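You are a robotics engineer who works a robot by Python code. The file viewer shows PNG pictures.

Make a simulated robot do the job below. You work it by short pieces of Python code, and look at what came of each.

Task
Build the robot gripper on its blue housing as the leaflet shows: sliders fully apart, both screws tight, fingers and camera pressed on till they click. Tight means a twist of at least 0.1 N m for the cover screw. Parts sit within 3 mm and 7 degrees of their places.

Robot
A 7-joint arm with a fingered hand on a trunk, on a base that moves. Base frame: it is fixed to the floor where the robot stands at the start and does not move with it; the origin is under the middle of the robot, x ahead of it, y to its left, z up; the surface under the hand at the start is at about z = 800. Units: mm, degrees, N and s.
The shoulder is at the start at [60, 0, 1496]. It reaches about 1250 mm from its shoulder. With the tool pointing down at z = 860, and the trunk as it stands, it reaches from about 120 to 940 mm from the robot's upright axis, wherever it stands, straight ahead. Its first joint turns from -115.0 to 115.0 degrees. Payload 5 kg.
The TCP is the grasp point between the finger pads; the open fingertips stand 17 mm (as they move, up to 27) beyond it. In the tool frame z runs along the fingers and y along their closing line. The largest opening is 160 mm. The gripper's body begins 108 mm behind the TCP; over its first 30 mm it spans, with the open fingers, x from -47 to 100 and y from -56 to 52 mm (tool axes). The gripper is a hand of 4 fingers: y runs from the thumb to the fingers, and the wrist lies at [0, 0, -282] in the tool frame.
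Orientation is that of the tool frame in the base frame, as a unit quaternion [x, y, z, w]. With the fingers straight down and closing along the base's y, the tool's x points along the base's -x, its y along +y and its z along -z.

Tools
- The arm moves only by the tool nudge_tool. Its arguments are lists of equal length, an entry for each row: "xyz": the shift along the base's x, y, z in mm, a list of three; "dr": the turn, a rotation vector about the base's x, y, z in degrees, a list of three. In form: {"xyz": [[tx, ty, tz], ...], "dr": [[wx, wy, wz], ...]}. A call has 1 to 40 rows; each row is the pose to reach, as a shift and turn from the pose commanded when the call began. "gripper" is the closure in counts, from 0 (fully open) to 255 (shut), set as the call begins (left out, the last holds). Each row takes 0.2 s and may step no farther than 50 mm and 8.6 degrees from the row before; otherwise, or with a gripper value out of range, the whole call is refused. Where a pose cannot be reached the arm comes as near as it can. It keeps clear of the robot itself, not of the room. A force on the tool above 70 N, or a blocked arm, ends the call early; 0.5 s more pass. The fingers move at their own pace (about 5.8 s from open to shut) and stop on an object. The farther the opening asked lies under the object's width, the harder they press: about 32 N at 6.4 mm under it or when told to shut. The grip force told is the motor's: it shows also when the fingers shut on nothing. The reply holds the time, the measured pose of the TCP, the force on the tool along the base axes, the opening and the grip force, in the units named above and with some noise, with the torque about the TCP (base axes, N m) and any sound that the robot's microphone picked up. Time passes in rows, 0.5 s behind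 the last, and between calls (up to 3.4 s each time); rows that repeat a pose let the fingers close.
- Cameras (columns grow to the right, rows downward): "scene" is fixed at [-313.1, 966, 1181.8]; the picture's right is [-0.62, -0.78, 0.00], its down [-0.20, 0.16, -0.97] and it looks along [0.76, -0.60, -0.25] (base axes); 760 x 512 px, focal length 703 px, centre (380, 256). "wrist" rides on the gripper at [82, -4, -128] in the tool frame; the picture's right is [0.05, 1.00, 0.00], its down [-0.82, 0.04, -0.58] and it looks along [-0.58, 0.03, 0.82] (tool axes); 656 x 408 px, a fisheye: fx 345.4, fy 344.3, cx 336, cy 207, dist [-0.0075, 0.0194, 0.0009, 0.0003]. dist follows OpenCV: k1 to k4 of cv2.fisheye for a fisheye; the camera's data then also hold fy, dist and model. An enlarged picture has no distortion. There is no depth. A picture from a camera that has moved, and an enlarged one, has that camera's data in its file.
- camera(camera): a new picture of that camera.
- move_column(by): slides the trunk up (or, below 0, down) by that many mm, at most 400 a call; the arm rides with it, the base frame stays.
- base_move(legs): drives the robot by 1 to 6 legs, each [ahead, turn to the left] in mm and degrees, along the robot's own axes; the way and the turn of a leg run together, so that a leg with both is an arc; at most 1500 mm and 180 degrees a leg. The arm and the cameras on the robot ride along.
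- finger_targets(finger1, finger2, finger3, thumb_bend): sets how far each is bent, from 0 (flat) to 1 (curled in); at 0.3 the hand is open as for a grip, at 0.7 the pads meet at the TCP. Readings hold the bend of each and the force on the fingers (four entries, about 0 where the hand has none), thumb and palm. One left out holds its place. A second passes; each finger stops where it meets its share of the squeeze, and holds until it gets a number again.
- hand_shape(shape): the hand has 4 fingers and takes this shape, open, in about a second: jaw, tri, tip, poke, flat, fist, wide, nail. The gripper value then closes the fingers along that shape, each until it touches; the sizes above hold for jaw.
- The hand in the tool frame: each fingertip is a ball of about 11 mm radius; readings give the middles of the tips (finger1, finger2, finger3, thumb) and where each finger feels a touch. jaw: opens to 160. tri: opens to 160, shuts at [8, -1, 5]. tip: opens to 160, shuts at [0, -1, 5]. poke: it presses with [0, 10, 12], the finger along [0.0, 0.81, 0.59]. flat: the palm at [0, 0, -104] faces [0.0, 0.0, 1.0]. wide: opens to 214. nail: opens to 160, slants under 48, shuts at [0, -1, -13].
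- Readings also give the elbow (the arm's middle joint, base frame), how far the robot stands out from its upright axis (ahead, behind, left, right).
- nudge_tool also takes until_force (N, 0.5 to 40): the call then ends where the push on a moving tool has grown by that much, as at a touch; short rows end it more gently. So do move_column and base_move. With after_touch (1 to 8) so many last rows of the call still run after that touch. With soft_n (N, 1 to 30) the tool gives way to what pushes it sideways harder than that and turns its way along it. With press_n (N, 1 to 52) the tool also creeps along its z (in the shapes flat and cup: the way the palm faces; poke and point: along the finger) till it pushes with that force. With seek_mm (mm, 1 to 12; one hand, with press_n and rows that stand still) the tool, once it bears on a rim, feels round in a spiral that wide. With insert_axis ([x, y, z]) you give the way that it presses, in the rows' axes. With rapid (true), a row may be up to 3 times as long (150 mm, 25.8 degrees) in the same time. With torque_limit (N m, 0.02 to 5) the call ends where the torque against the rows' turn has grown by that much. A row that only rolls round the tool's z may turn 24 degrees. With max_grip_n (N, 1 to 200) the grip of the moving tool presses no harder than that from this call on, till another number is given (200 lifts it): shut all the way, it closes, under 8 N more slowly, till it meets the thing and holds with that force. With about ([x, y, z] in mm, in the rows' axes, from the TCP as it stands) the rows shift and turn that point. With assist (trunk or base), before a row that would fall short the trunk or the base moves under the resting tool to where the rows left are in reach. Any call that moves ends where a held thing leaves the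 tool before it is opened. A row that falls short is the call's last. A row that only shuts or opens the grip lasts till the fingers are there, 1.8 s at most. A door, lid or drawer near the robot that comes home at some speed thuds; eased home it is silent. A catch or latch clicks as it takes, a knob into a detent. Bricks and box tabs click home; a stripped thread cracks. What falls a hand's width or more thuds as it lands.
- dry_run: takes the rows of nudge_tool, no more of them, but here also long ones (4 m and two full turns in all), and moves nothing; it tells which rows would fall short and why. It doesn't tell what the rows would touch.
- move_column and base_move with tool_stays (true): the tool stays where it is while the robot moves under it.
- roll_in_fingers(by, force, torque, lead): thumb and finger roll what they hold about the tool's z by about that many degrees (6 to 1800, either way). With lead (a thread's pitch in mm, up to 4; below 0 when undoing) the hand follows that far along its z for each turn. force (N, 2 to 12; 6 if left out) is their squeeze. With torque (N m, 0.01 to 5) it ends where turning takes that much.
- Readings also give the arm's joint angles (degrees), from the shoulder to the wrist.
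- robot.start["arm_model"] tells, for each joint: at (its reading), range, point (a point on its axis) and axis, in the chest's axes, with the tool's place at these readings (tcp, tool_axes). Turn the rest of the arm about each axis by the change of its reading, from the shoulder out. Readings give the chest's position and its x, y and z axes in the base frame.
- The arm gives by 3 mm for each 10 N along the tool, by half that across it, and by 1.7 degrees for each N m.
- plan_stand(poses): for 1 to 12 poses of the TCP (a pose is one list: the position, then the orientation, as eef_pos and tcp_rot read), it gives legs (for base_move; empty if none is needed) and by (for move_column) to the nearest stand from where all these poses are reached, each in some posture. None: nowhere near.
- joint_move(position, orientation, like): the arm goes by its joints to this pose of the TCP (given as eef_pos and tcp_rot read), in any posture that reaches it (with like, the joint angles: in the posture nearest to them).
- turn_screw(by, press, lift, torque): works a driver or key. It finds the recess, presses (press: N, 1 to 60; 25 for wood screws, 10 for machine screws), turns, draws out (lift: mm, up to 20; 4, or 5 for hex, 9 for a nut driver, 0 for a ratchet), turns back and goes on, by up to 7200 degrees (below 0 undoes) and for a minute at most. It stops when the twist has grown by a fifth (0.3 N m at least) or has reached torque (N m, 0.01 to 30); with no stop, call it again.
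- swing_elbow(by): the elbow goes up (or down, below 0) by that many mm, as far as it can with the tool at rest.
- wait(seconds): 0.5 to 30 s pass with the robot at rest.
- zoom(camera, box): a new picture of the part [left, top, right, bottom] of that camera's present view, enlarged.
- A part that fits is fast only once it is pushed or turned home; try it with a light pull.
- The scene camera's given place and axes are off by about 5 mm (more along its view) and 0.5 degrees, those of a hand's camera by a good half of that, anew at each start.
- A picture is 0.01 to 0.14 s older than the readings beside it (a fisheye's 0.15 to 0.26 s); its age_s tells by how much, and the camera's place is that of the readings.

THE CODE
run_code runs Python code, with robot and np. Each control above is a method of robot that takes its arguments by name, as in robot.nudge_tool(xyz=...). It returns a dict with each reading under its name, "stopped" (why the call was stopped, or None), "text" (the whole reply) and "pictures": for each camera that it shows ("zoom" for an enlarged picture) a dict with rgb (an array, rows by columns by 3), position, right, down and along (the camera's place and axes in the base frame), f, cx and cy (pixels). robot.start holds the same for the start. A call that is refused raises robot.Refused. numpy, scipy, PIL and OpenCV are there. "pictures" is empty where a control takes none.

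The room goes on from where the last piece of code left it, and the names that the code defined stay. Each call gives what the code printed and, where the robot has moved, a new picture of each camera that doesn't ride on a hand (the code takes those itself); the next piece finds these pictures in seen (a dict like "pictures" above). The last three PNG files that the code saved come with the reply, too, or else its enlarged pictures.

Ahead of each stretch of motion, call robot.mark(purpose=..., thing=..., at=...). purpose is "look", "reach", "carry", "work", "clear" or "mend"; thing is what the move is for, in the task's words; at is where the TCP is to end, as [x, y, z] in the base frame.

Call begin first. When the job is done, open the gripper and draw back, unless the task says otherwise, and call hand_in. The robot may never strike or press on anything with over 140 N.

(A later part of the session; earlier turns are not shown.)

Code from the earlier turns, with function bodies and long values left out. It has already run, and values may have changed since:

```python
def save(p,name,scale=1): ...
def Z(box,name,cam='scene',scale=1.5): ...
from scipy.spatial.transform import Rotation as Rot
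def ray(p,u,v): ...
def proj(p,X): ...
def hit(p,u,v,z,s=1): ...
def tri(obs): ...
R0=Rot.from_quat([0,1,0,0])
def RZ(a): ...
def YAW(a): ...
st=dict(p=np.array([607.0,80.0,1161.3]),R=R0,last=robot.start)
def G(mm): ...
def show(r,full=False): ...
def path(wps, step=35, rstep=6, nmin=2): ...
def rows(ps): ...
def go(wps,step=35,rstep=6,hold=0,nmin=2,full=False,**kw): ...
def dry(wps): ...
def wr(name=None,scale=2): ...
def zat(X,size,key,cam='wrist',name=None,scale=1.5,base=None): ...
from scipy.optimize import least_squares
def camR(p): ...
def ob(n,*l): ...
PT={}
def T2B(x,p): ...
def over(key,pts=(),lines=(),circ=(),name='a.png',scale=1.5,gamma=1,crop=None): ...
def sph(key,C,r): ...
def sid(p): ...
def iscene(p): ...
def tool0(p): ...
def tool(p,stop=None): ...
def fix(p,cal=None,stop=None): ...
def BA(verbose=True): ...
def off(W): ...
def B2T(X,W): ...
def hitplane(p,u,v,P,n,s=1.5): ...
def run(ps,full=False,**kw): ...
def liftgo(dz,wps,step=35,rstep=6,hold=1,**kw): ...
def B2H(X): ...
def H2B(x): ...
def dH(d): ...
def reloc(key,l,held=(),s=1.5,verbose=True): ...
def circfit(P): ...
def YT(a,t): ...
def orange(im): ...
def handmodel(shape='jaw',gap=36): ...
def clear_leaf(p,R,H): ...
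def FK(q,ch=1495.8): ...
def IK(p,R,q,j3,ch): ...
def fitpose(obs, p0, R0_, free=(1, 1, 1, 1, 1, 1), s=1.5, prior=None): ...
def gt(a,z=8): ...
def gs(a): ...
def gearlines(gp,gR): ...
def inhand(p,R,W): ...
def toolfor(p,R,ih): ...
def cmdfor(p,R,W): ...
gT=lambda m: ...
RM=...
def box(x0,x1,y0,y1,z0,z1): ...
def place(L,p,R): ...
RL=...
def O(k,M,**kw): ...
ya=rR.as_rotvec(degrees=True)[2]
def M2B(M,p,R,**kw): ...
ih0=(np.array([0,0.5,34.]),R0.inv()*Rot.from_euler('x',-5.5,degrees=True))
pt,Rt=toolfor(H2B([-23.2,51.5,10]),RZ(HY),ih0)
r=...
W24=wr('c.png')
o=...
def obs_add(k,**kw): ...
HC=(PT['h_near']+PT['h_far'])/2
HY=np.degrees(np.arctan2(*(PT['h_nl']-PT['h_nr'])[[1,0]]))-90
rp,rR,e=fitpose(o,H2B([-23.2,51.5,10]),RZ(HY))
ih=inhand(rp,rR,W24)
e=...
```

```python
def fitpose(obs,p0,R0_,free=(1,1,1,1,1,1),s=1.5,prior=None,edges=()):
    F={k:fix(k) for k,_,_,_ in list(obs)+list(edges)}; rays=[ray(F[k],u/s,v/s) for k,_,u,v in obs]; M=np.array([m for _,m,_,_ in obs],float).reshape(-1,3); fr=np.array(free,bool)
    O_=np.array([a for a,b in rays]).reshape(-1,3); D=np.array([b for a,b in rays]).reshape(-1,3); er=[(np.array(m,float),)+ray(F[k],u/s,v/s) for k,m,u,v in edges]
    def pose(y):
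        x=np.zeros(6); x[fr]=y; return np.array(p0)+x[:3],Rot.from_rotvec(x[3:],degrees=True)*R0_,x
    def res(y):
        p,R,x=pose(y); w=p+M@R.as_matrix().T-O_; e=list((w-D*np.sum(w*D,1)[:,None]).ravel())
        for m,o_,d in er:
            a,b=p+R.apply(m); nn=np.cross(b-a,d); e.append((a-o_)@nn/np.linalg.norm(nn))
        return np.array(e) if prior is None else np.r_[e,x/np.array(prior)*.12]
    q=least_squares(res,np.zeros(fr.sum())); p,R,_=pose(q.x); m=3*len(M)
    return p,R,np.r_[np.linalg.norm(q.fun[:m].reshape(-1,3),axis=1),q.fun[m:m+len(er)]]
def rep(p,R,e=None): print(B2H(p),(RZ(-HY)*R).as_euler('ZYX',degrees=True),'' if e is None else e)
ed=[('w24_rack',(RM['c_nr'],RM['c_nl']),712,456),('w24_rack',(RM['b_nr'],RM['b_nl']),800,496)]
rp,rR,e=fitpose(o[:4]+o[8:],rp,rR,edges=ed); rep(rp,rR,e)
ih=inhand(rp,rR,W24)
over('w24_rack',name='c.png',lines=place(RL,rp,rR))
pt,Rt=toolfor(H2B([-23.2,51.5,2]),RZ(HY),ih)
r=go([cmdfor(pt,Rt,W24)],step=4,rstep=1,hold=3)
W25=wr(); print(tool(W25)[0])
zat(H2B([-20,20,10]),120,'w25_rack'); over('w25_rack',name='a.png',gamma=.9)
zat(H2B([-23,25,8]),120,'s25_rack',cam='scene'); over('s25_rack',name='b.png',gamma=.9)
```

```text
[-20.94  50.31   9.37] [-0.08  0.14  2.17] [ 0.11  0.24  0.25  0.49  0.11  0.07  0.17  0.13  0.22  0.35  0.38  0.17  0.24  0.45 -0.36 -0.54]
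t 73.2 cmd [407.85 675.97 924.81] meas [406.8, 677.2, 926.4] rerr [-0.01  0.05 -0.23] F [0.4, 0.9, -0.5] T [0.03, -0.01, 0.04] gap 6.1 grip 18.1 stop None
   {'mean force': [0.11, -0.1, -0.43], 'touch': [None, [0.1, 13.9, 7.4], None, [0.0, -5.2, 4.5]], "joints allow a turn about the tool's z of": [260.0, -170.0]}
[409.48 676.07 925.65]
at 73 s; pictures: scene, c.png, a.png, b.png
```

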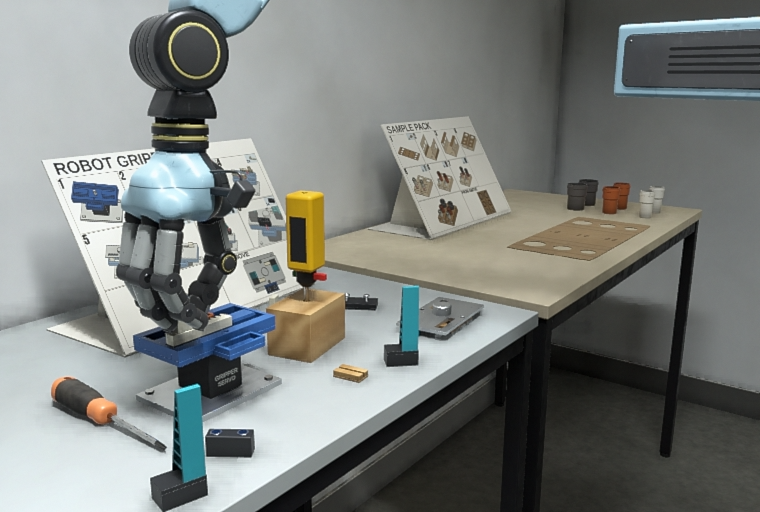

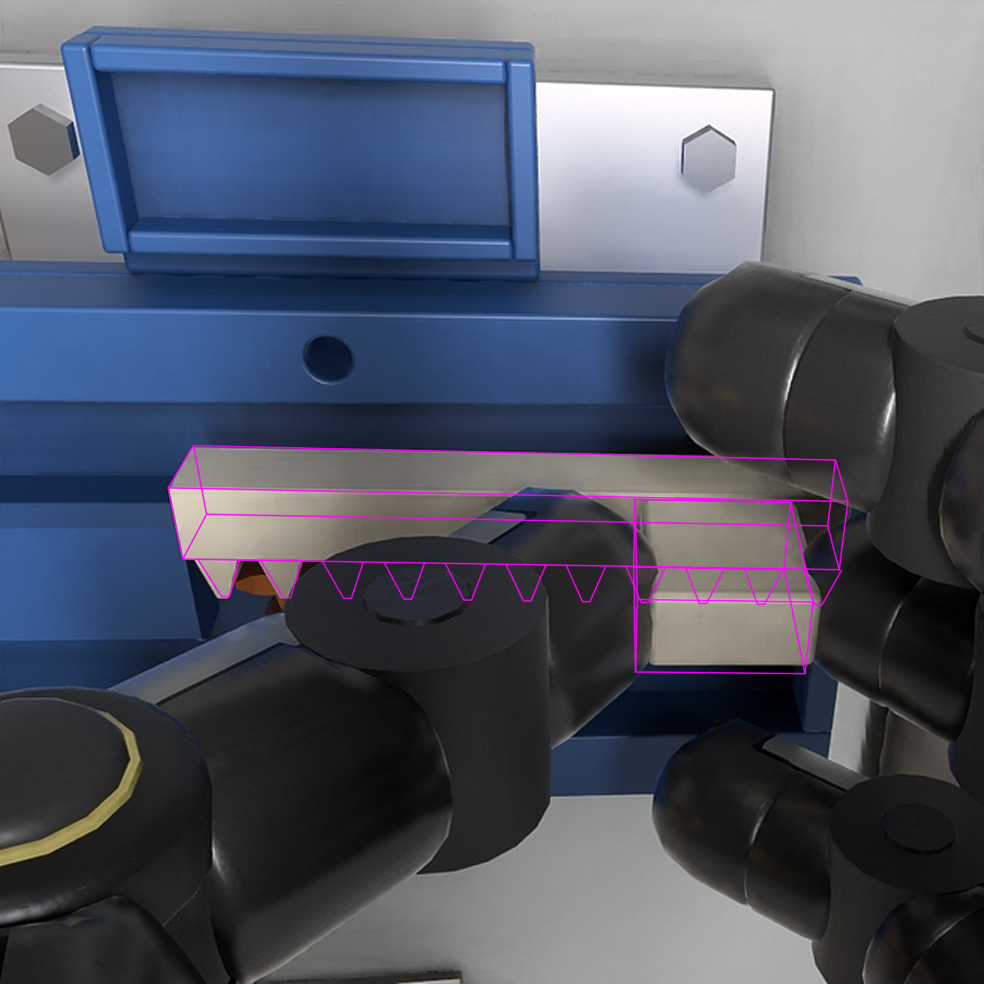

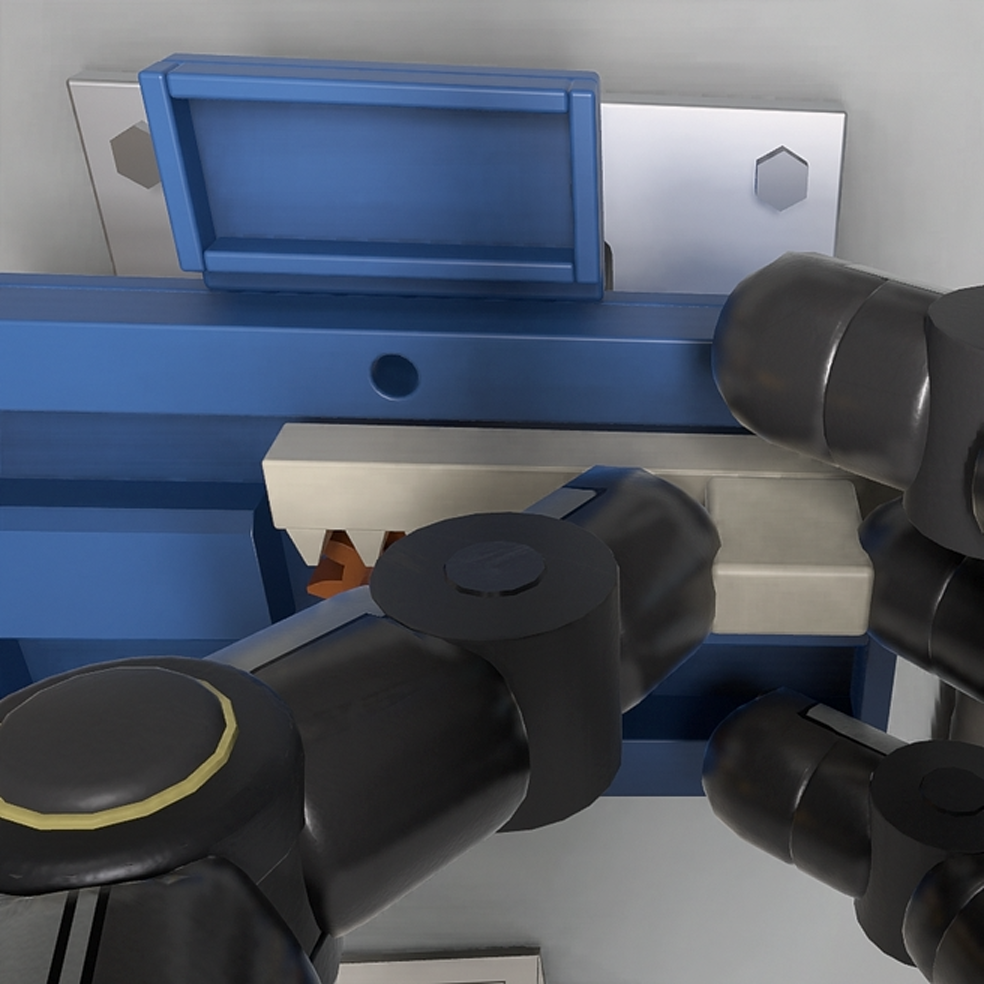

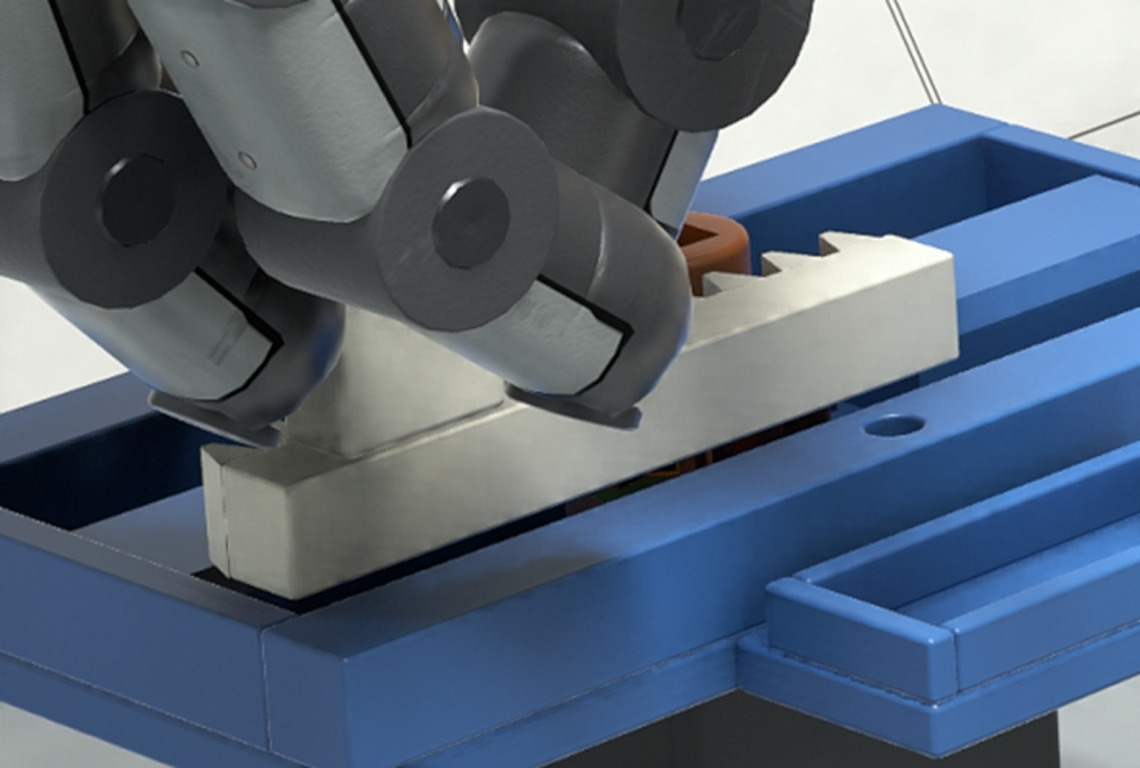

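```python
obs_add('w25_rack',h_near=(394,377),pk_nr=(138,72),pk_nl=(599,93),blkR_f=(269,639),blkR_n=(251,532),r25a=(262,461),r25b=(274,528),r25c=(313,566),r25d=(284,423))
obs_add('s25_rack',r25a=(952,253),r25b=(890,234),r25c=(823,233),r25d=(958,356),h_near=(895,425),h_nl=(346,660))
BA(['h_near','r25a','r25b','r25c','r25d'])
HC=(PT['h_near']+PT['h_far'])/2; HY=np.degrees(np.arctan2(*(PT['h_nl']-PT['h_nr'])[[1,0]]))-90
for n_ in ['r25a','r25b','r25c','r25d']: print(n_,B2H(PT[n_]))
o=O('w25_rack',RM,b_nr=(262,461),b_fr=(274,528),t0=(313,566),c_nr=(284,423))+O('s25_rack',RM,b_nr=(952,253),b_fr=(890,234),t0=(823,233),t1=(765,253),t2=(706,273),b_nl=(287,487),c_nl=(294,600),c_nr=(958,356),t10=(204,447),u10=(212,561))
ed=[('w25_rack',(RM['c_nr'],RM['c_nl']),752,435),('w25_rack',(RM['b_nr'],RM['b_nl']),840,475)]
rp,rR,e=fitpose(o,rp,rR,edges=ed); rep(rp,rR,e)
zat(H2B([-18,-8,5]),45,'w25_mesh'); over('w25_mesh',name='a.png',lines=place(RL,rp,rR)+gearlines(H2B([0,0,-8.8]),RZ(HY-90))[3:])
over('s25_rack',name='b.png',lines=place(RL,rp,rR)+place(box(-29.1,29.1,-69.85,69.85,0,0),HC,RZ(HY)))
print(B2H(hit(fix('s25_rack'),298,617,HC[2],1.5)))
```

```text
cost 66.4 {'scene': array([-0.47, -3.03, -6.38, -0.07, -0.23, -0.11]), 'wrist': array([ 1.5 ,  0.36, -0.94,  0.16,  0.05, -0.24])} sd [1.61 1.7  1.4  0.1  0.1  0.1  0.43 0.46 0.72 0.11 0.09 0.08]
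 stop [ 338.3  647.6 1027.2] [-0.76  0.24  0.07 -0.01  0.03  0.02]
 stop [ 333.1  643.7 1053.1] [ 0.88 -0.74  0.32 -0.04 -0.03  0.28]
h_near [412.45 625.18 889.35] [('pSh', 0.1), ('w1_hous', 0.09), ('w6_P', 0.1), ('s6_shaft', 0.04), ('w16_h', 0.09), ('w24_rack', 0.06), ('s24_rack', 0.05), ('w19_h', 0.24), ('w19_gear', 0.06), ('w25_rack', 0.15), ('s25_rack', 0.1)]
r25a [422.91 612.28 902.46] [('w25_rack', 0.05), ('s25_rack', 0.29)]
r25b [432.72 614.72 902.39] [('w25_rack', 0.03), ('s25_rack', 0.16)]
r25c [437.29 620.39 902.48] [('w25_rack', 0.01), ('s25_rack', 0.03)]
r25d [422.95 612.18 890.87] [('w25_rack', 0.06), ('s25_rack', 0.33)]
r25a [-28.83 -15.19  13.09]
r25b [-18.72 -15.39  13.02]
r25c [-12.84 -11.1   13.11]
r25d [-28.82 -15.3    1.51]
[-23.23  52.56   1.04] [-0.4   0.37 -0.26] [ 0.18  0.25  0.26  0.19  0.18  0.01  0.08  0.06  0.02  0.27  0.23  0.24  0.16  0.36 -0.3  -0.29]
[-29.53  70.79   0.  ]
at 73 s; pictures: a.png, b.png
```

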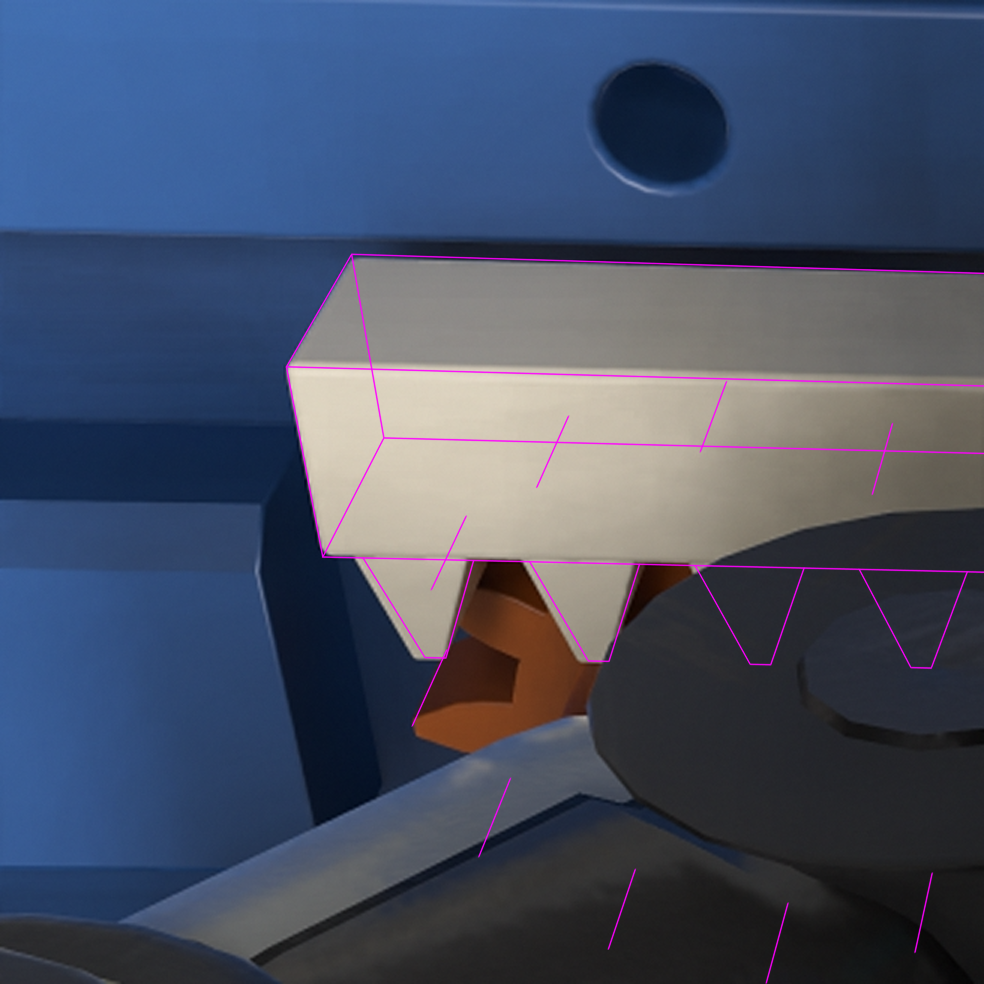

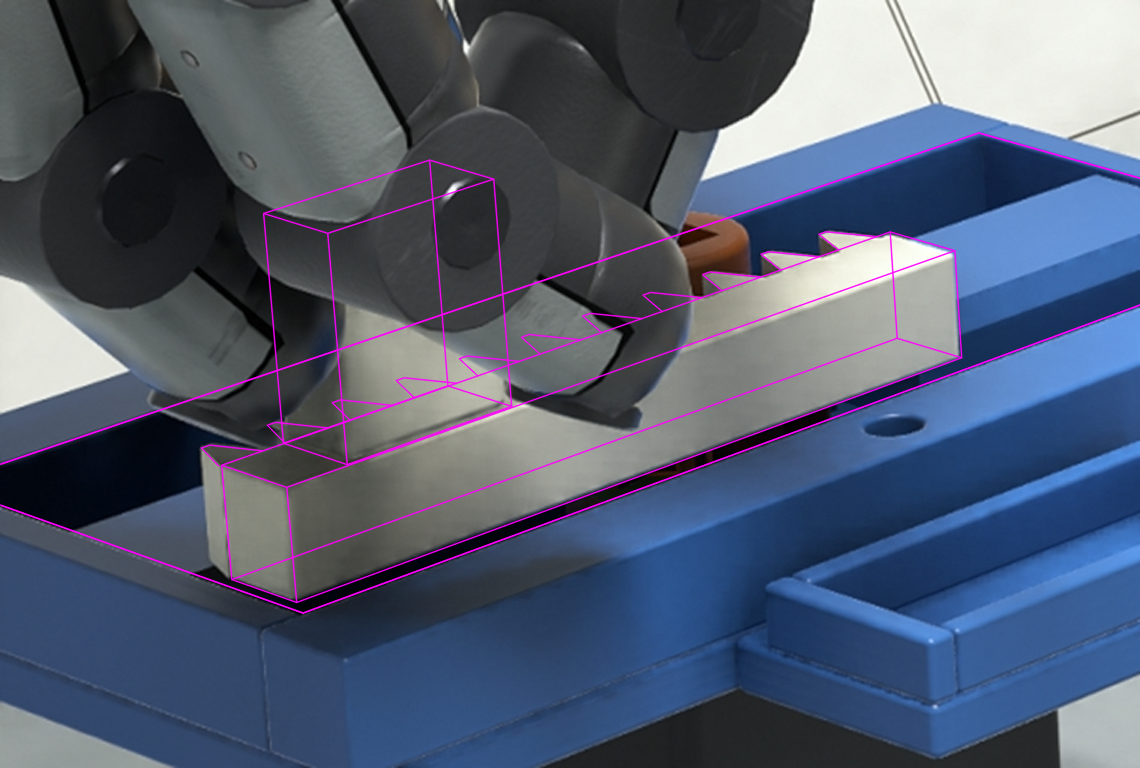

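```python
p0=st['p']+dH([0.1,-.9,0]); R_=RZ(.15)*st['R']
r=run([(p0+[0,0,-z],R_) for z in (0,.3,1,2,3,4.5,6.5,8.5,10.5,12,13.2,14.2,15,15.5)],until_force=3); print(r['finger forces'])
W26=wr(); print(tool(W26)[0])
zat(H2B([-20,20,5]),120,'w26_rack'); over('w26_rack',name='a.png',gamma=.9)
zat(H2B([-23,25,5]),120,'s26_rack',cam='scene'); over('s26_rack',name='b.png',gamma=.9)
```

```text
t 75.1 cmd [407.9 674.2 923.4] meas [407.9, 674.2, 923.4] rerr [-0.13  0.13  0.32] F [0.6, -1.1, 2.5] T [0.0, -0.01, -0.01] gap 5.9 grip 17.8 stop stopped in row 7: the force on the tool changed by as much as was asked; the commanded pose now lies on the row's line, as far along as the tool got
   {'touch': [None, [-0.3, 14.1, 6.5], None, [0.1, -5.9, 4.8]], "joints allow a turn about the tool's z of": [260.0, -170.0], 'stopped in row 7': "the force on the tool changed by as much as was asked; the commanded pose now lies on the row's line, as far along as the tool got"}
[0.0, 13.2, 0.1, 0.0, 14.1, 0.0]
[410.8  675.12 922.47]
at 75 s; pictures: scene, a.png, b.png
```

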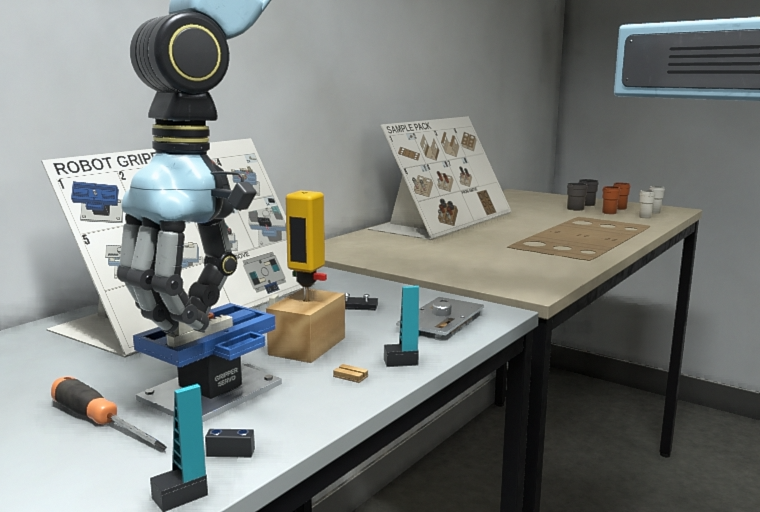

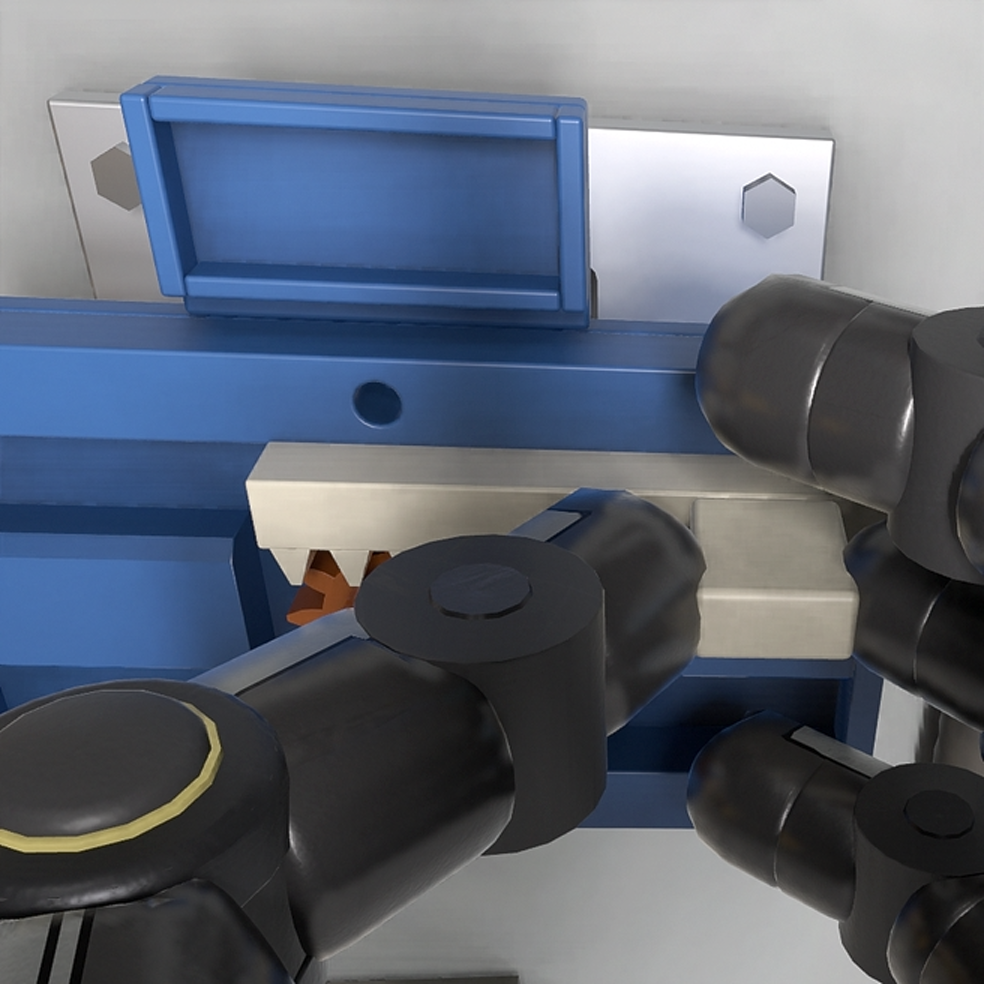

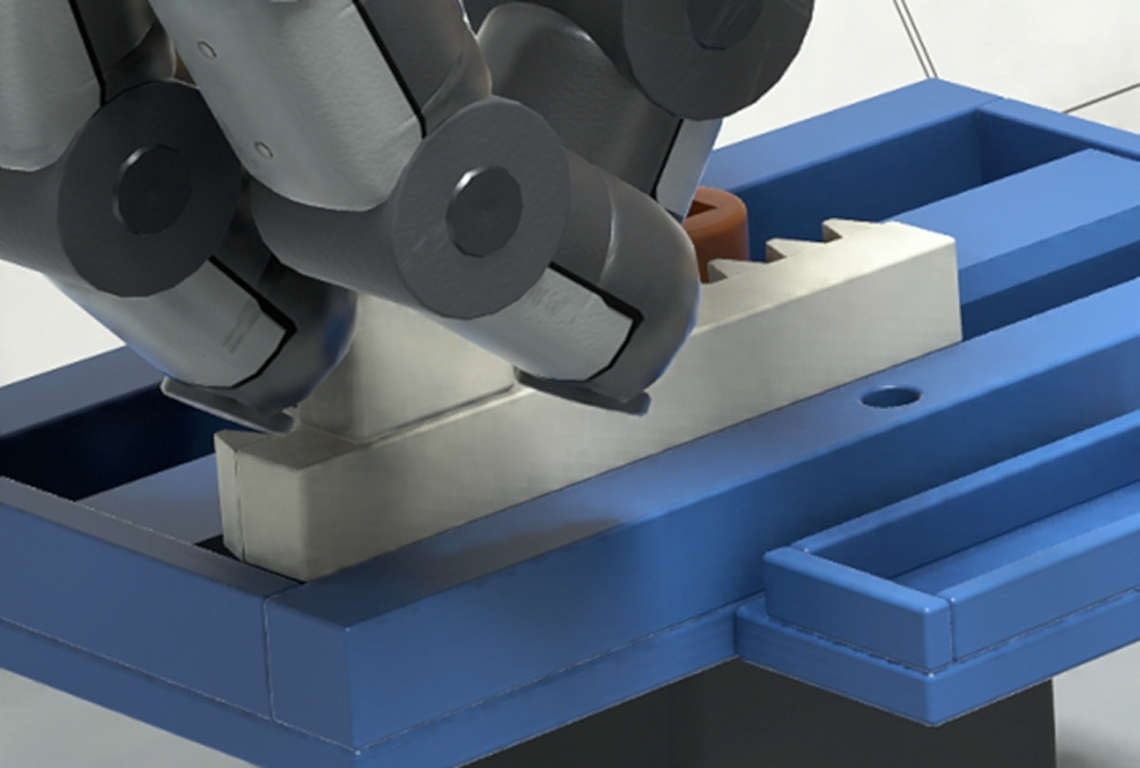

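```python
zat(H2B([-22,-8,3]),40,'w26_mesh'); over('w26_mesh',name='a.png')
zat(H2B([-25,-10,5]),60,'s26_mesh',cam='scene'); over('s26_mesh',name='b.png')
reloc('w26_rack',[('h_near',377,404),('pk_nr',119,95),('pk_nl',585,119),('blkR_f',249,668),('blkR_n',231,559)])
o=O('w26_rack',RM,b_nr=(246,481),b_fr=(258,547),t0=(296,585),c_nr=(268,442))+O('s26_rack',RM,b_nr=(955,240),b_fr=(892,221),t0=(826,220),t1=(769,240),t2=(711,261),b_nl=(299,471),c_nr=(962,342),t10=(216,431),u10=(225,546))
ed=[('w26_rack',(RM['b_nr'],RM['b_nl']),835,499)]
rp,rR,e=fitpose(o,rp,rR,edges=ed); rep(rp,rR,e); print([B2H(rp+rR.apply(RM[k])) for k in ('c_nr','c_nl','u1','u2')])
```

```text
reloc [-0.57  0.07  1.21 -0.01 -0.02  0.16] res [0.13 0.2  0.22 0.37 0.25] tool [410.23 675.2  923.68] cmd-tool [-2.33 -1.   -0.28]
[-24.18  52.47  -0.21] [-0.14  0.92 -0.02] [ 0.12  0.07  0.13  0.07  0.06  0.08  0.11  0.09  0.09  0.21  0.1   0.04  0.26 -0.05]
[array([-29.54, -15.22,   0.2 ]), array([-29.33,  69.81,   0.07]), array([-13.82,  -3.03,  -0.3 ]), array([-13.8 ,   4.81,  -0.31])]
at 75 s; pictures: a.png, b.png
```

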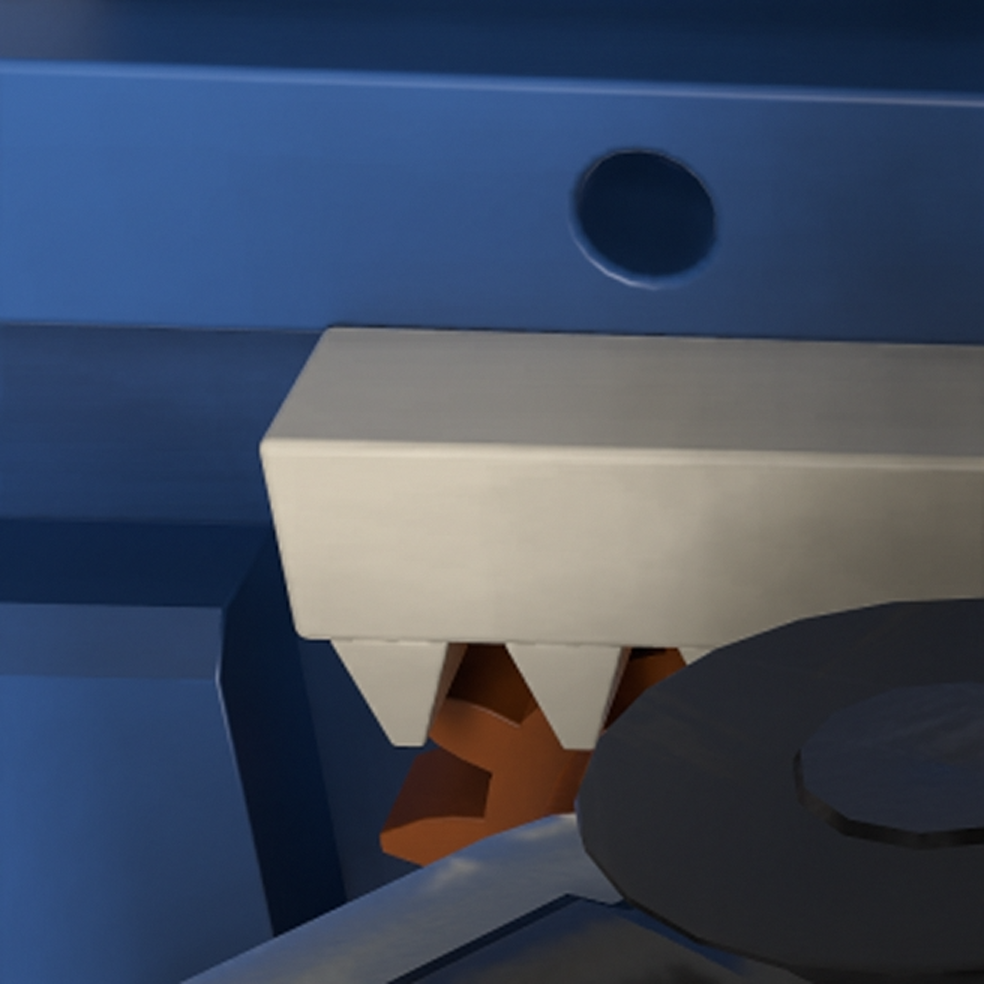

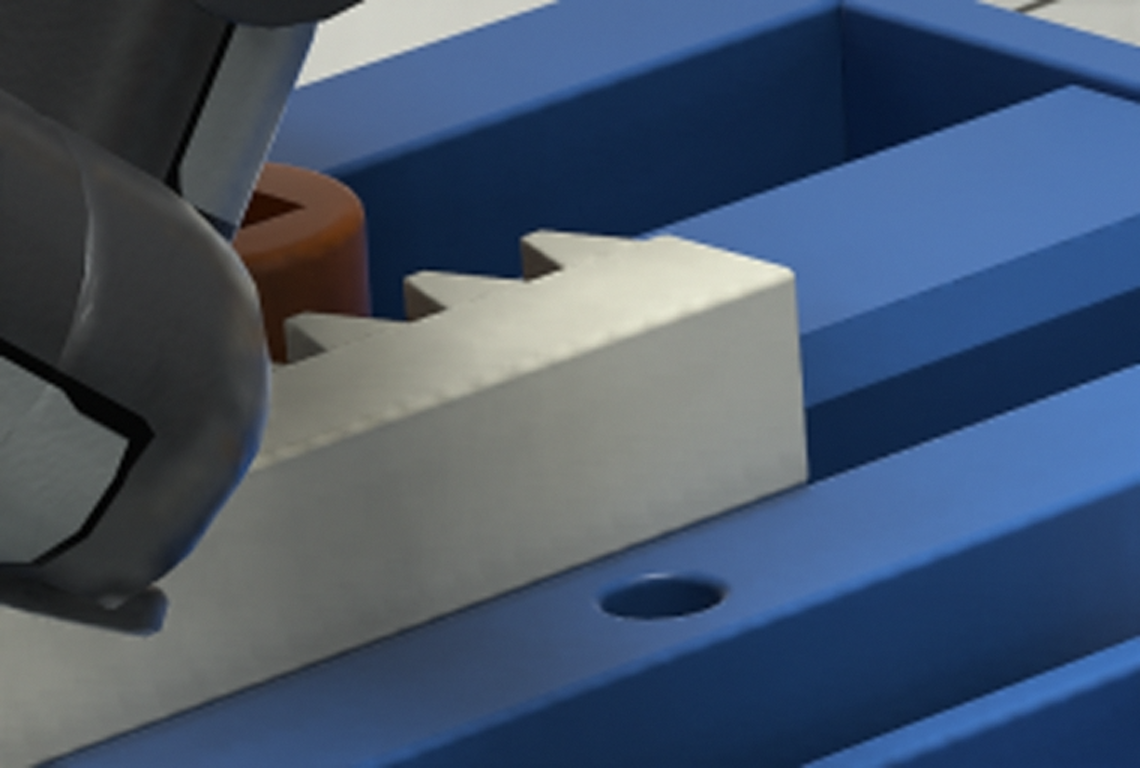

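```python
p0=st['p'].copy(); R_=RZ(.1)*st['R']; d=dH([0.95,-.8,0])
r=run([(p0+[0,0,.8]+d*.3,R_),(p0+[0,0,.8]+d,R_)]+[(p0+d+[0,0,-z],R_) for z in (-.6,0,1,2,3.2,4.5,6.5,8.5,10.5,12,13,13.8,14.3)],until_force=3.5); print(r['finger forces'])
W27=wr(); print(tool(W27)[0])
zat(H2B([-20,20,5]),120,'w27_rack'); over('w27_rack',name='a.png',gamma=.9)
zat(H2B([-23,25,5]),120,'s27_rack',cam='scene'); over('s27_rack',name='b.png',gamma=.9)
```

```text
t 78.2 cmd [409.03 673.67 909.1 ] meas [409.6, 673.8, 909.9] rerr [-0.    0.03  0.08] F [-0.8, 0.5, 2.0] T [-0.04, -0.01, -0.02] gap 4.9 grip 17.7 stop None
   {'touch': [None, [0.2, 13.2, 7.4], None, [-0.1, -6.5, 4.9]], "joints allow a turn about the tool's z of": [260.0, -170.0]}
[0.0, 13.4, 0.1, 0.1, 13.6, 0.0]
[410.53 675.57 911.49]
at 78 s; pictures: scene, a.png, b.png
```

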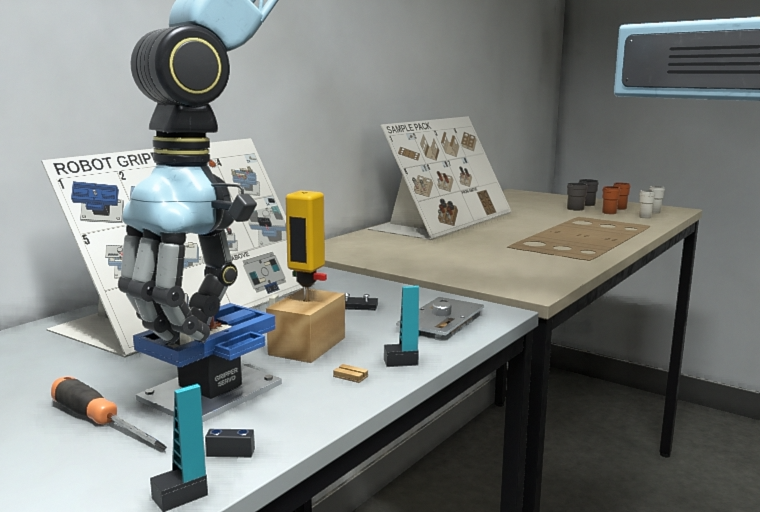

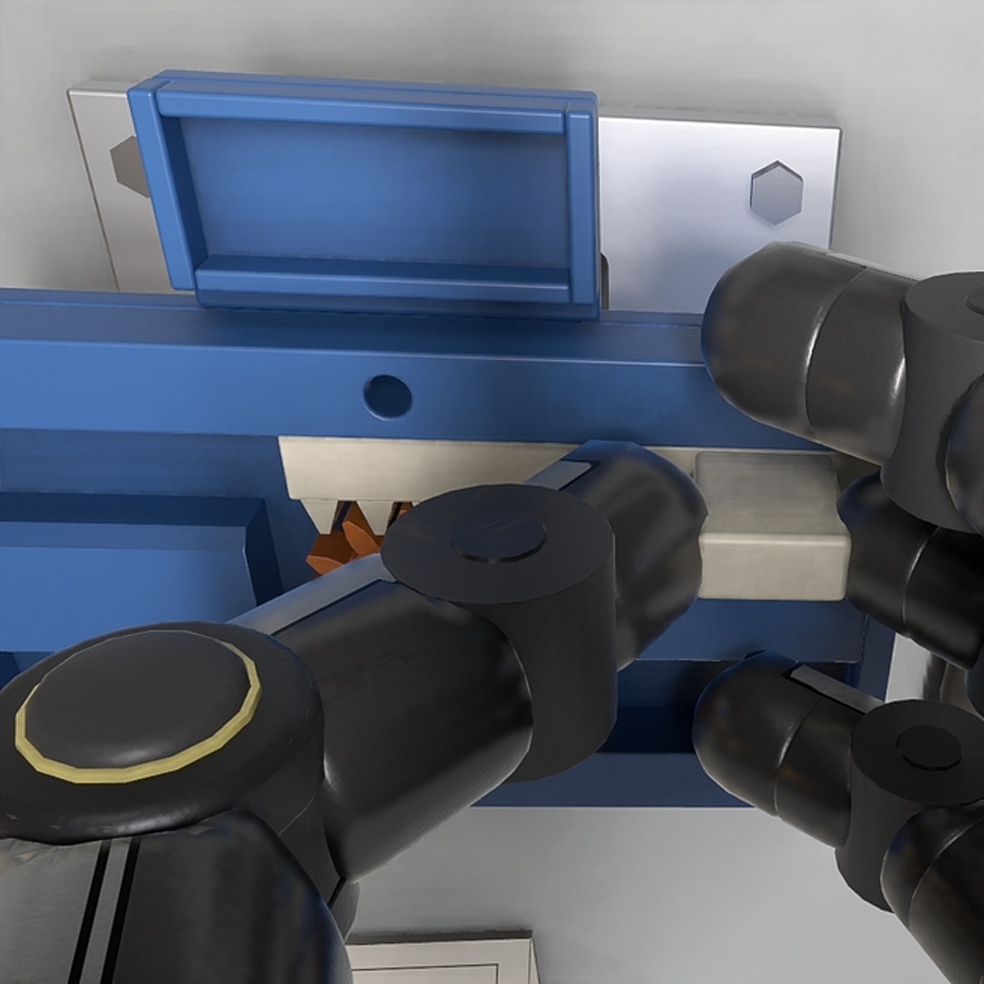

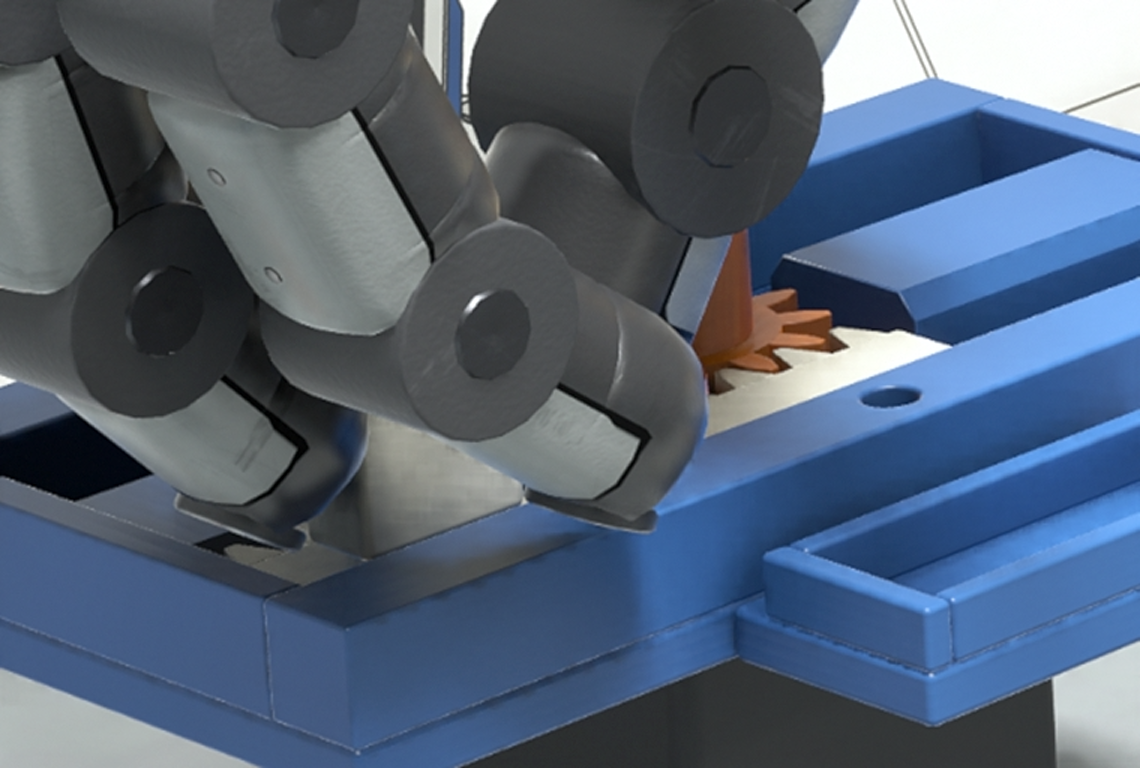

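```python
oB=O('w24_rackB',RM,t0=(685,309),b_fr=(731,321),b_nr=(772,355),c_nr=(805,319),t10=(373,455),p_fl=(328,555),p_nl=(377,584),p_nr=(456,549),p_fr=(408,520))
bp,bR,e=fitpose(oB,[640,430,800.3],RZ(210),(1,1,0,0,0,1)); yb=bR.as_rotvec(degrees=True)[2]%360-180; print(bp,yb,e)
DRV=np.array([500.4,457.6]); H=handmodel()
def clear_drv(p,R,H):
    X=p+R.apply(H[:,:3]); d=RZ(-28).apply(X-np.r_[DRV,0]); 
    a=np.linalg.norm(np.maximum(0,np.abs(d-[0,0,950])-[24,22,76]),axis=1)-H[:,3]; b=np.linalg.norm(np.maximum(0,np.abs(d-[0,0,835])-[35,53,35]),axis=1)-H[:,3]
    return round(a.min(),1),round(b.min(),1)
print(clear_leaf(bp+[0,0,34],YAW(yb),H),clear_drv(bp+[0,0,34],YAW(yb),H))
robot.mark(purpose='clear',thing='near slider',at=[409,674,950])
p0=st['p'].copy()
r=run([(p0+[0,0,z],st['R']) for z in (0.2,.4,.5,.6,.6,1,3,8,18,35)],gripper=G(34))
zat(H2B([-10,20,5]),140,'s28_rack',cam='scene'); over('s28_rack',name='c.png',lines=place(RL,H2B([-23.2,51.5,-12.8]),RZ(HY)))
robot.mark(purpose='reach',thing='far slider',at=[float(bp[0]),float(bp[1]),834])
wps=[([440,660,985],YAW(18)),([560,580,1000],YAW(yb-5)),([622,470,950],YAW(yb)),(bp+[-2,0,72],YAW(yb))]
print(min(clear_drv(p,R,H)[0] for p,R in path(wps,10)),min(clear_leaf(p,R,H)[0] for p,R in path(wps,10)))
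```

```text
[640.45 431.54 800.3 ] 41.33234862575645 [0.32 0.38 0.38 0.35 0.13 0.17 0.3  0.18 0.36]
(np.float64(36.0), array([-30.,  29.,   7.]), np.float64(245.4)) (np.float64(30.0), np.float64(19.8))
t 81.8 cmd [409.03 673.67 944.1 ] meas [408.2, 674.3, 944.3] rerr [-0.02  0.15 -0.03] F [0.2, -0.5, -0.3] T [-0.01, -0.02, 0.0] gap 33.7 grip 0.1 stop None
   {"joints allow a turn about the tool's z of": [260.0, -170.0]}
27.8 56.2
at 82 s; pictures: scene, c.png
```

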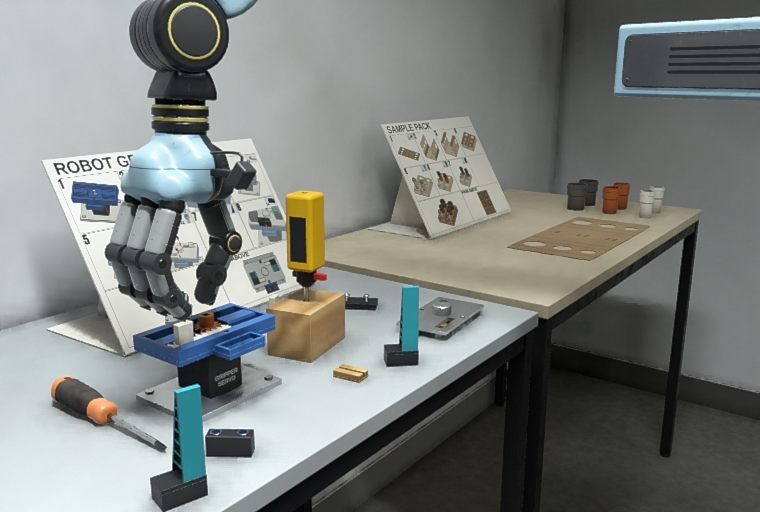

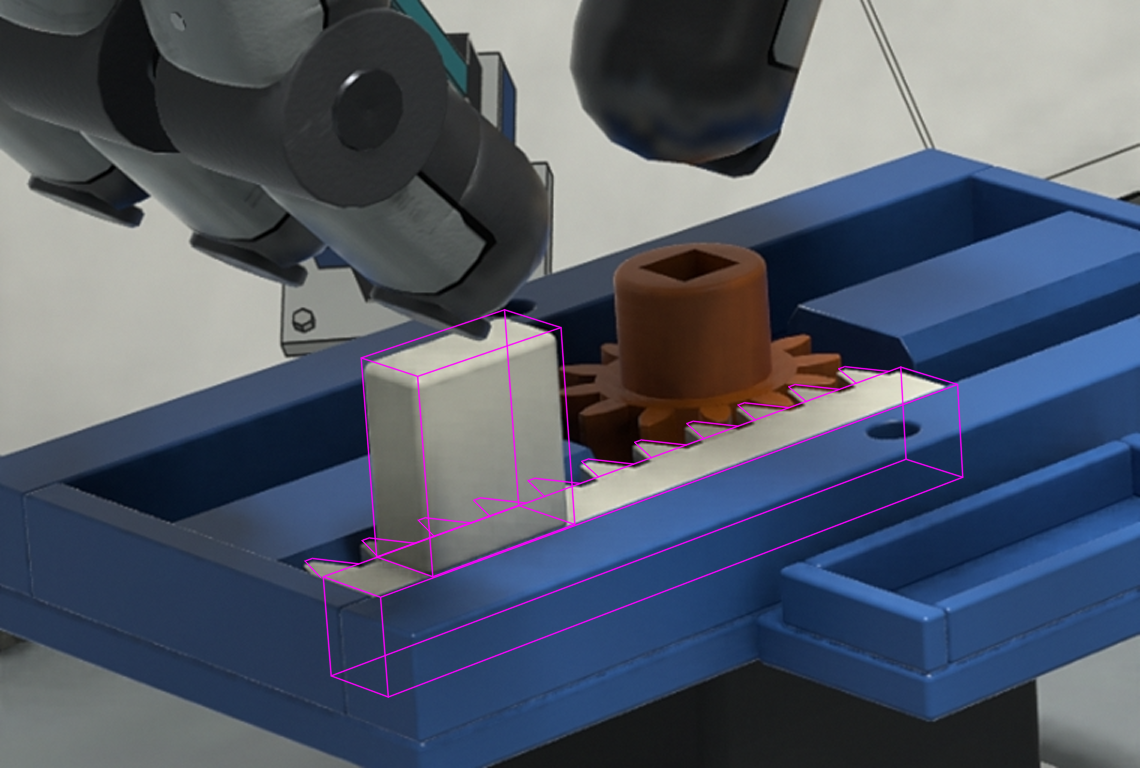

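```python
r=go(wps,step=32,hold=3); print(r['joint angles'])
W29=wr('a.png'); print(tool(W29)[0])
zat(bp+bR.apply([0,-15,15]),100,'w29_rack'); over('w29_rack',name='b.png',gamma=1.1)
zat([600,294,820],80,'w29_screws',name='c.png');
```

```text
t 85.4 cmd [638.45 431.54 872.3 ] meas [637.0, 430.3, 872.4] rerr [0.   0.   0.14] F [0.8, 0.5, 0.6] T [0.02, 0.01, 0.02] gap 33.7 grip 0.0 stop None
   {'mean force': [0.03, -0.01, -0.24], "joints allow a turn about the tool's z of": [310.0, -120.0]}
[-15.9, 67.6, 30.6, 89.2, -50.2, 37.7, -59.3]
[640.27 431.44 872.44]
at 85 s; pictures: scene, a.png, b.png, c.png
```

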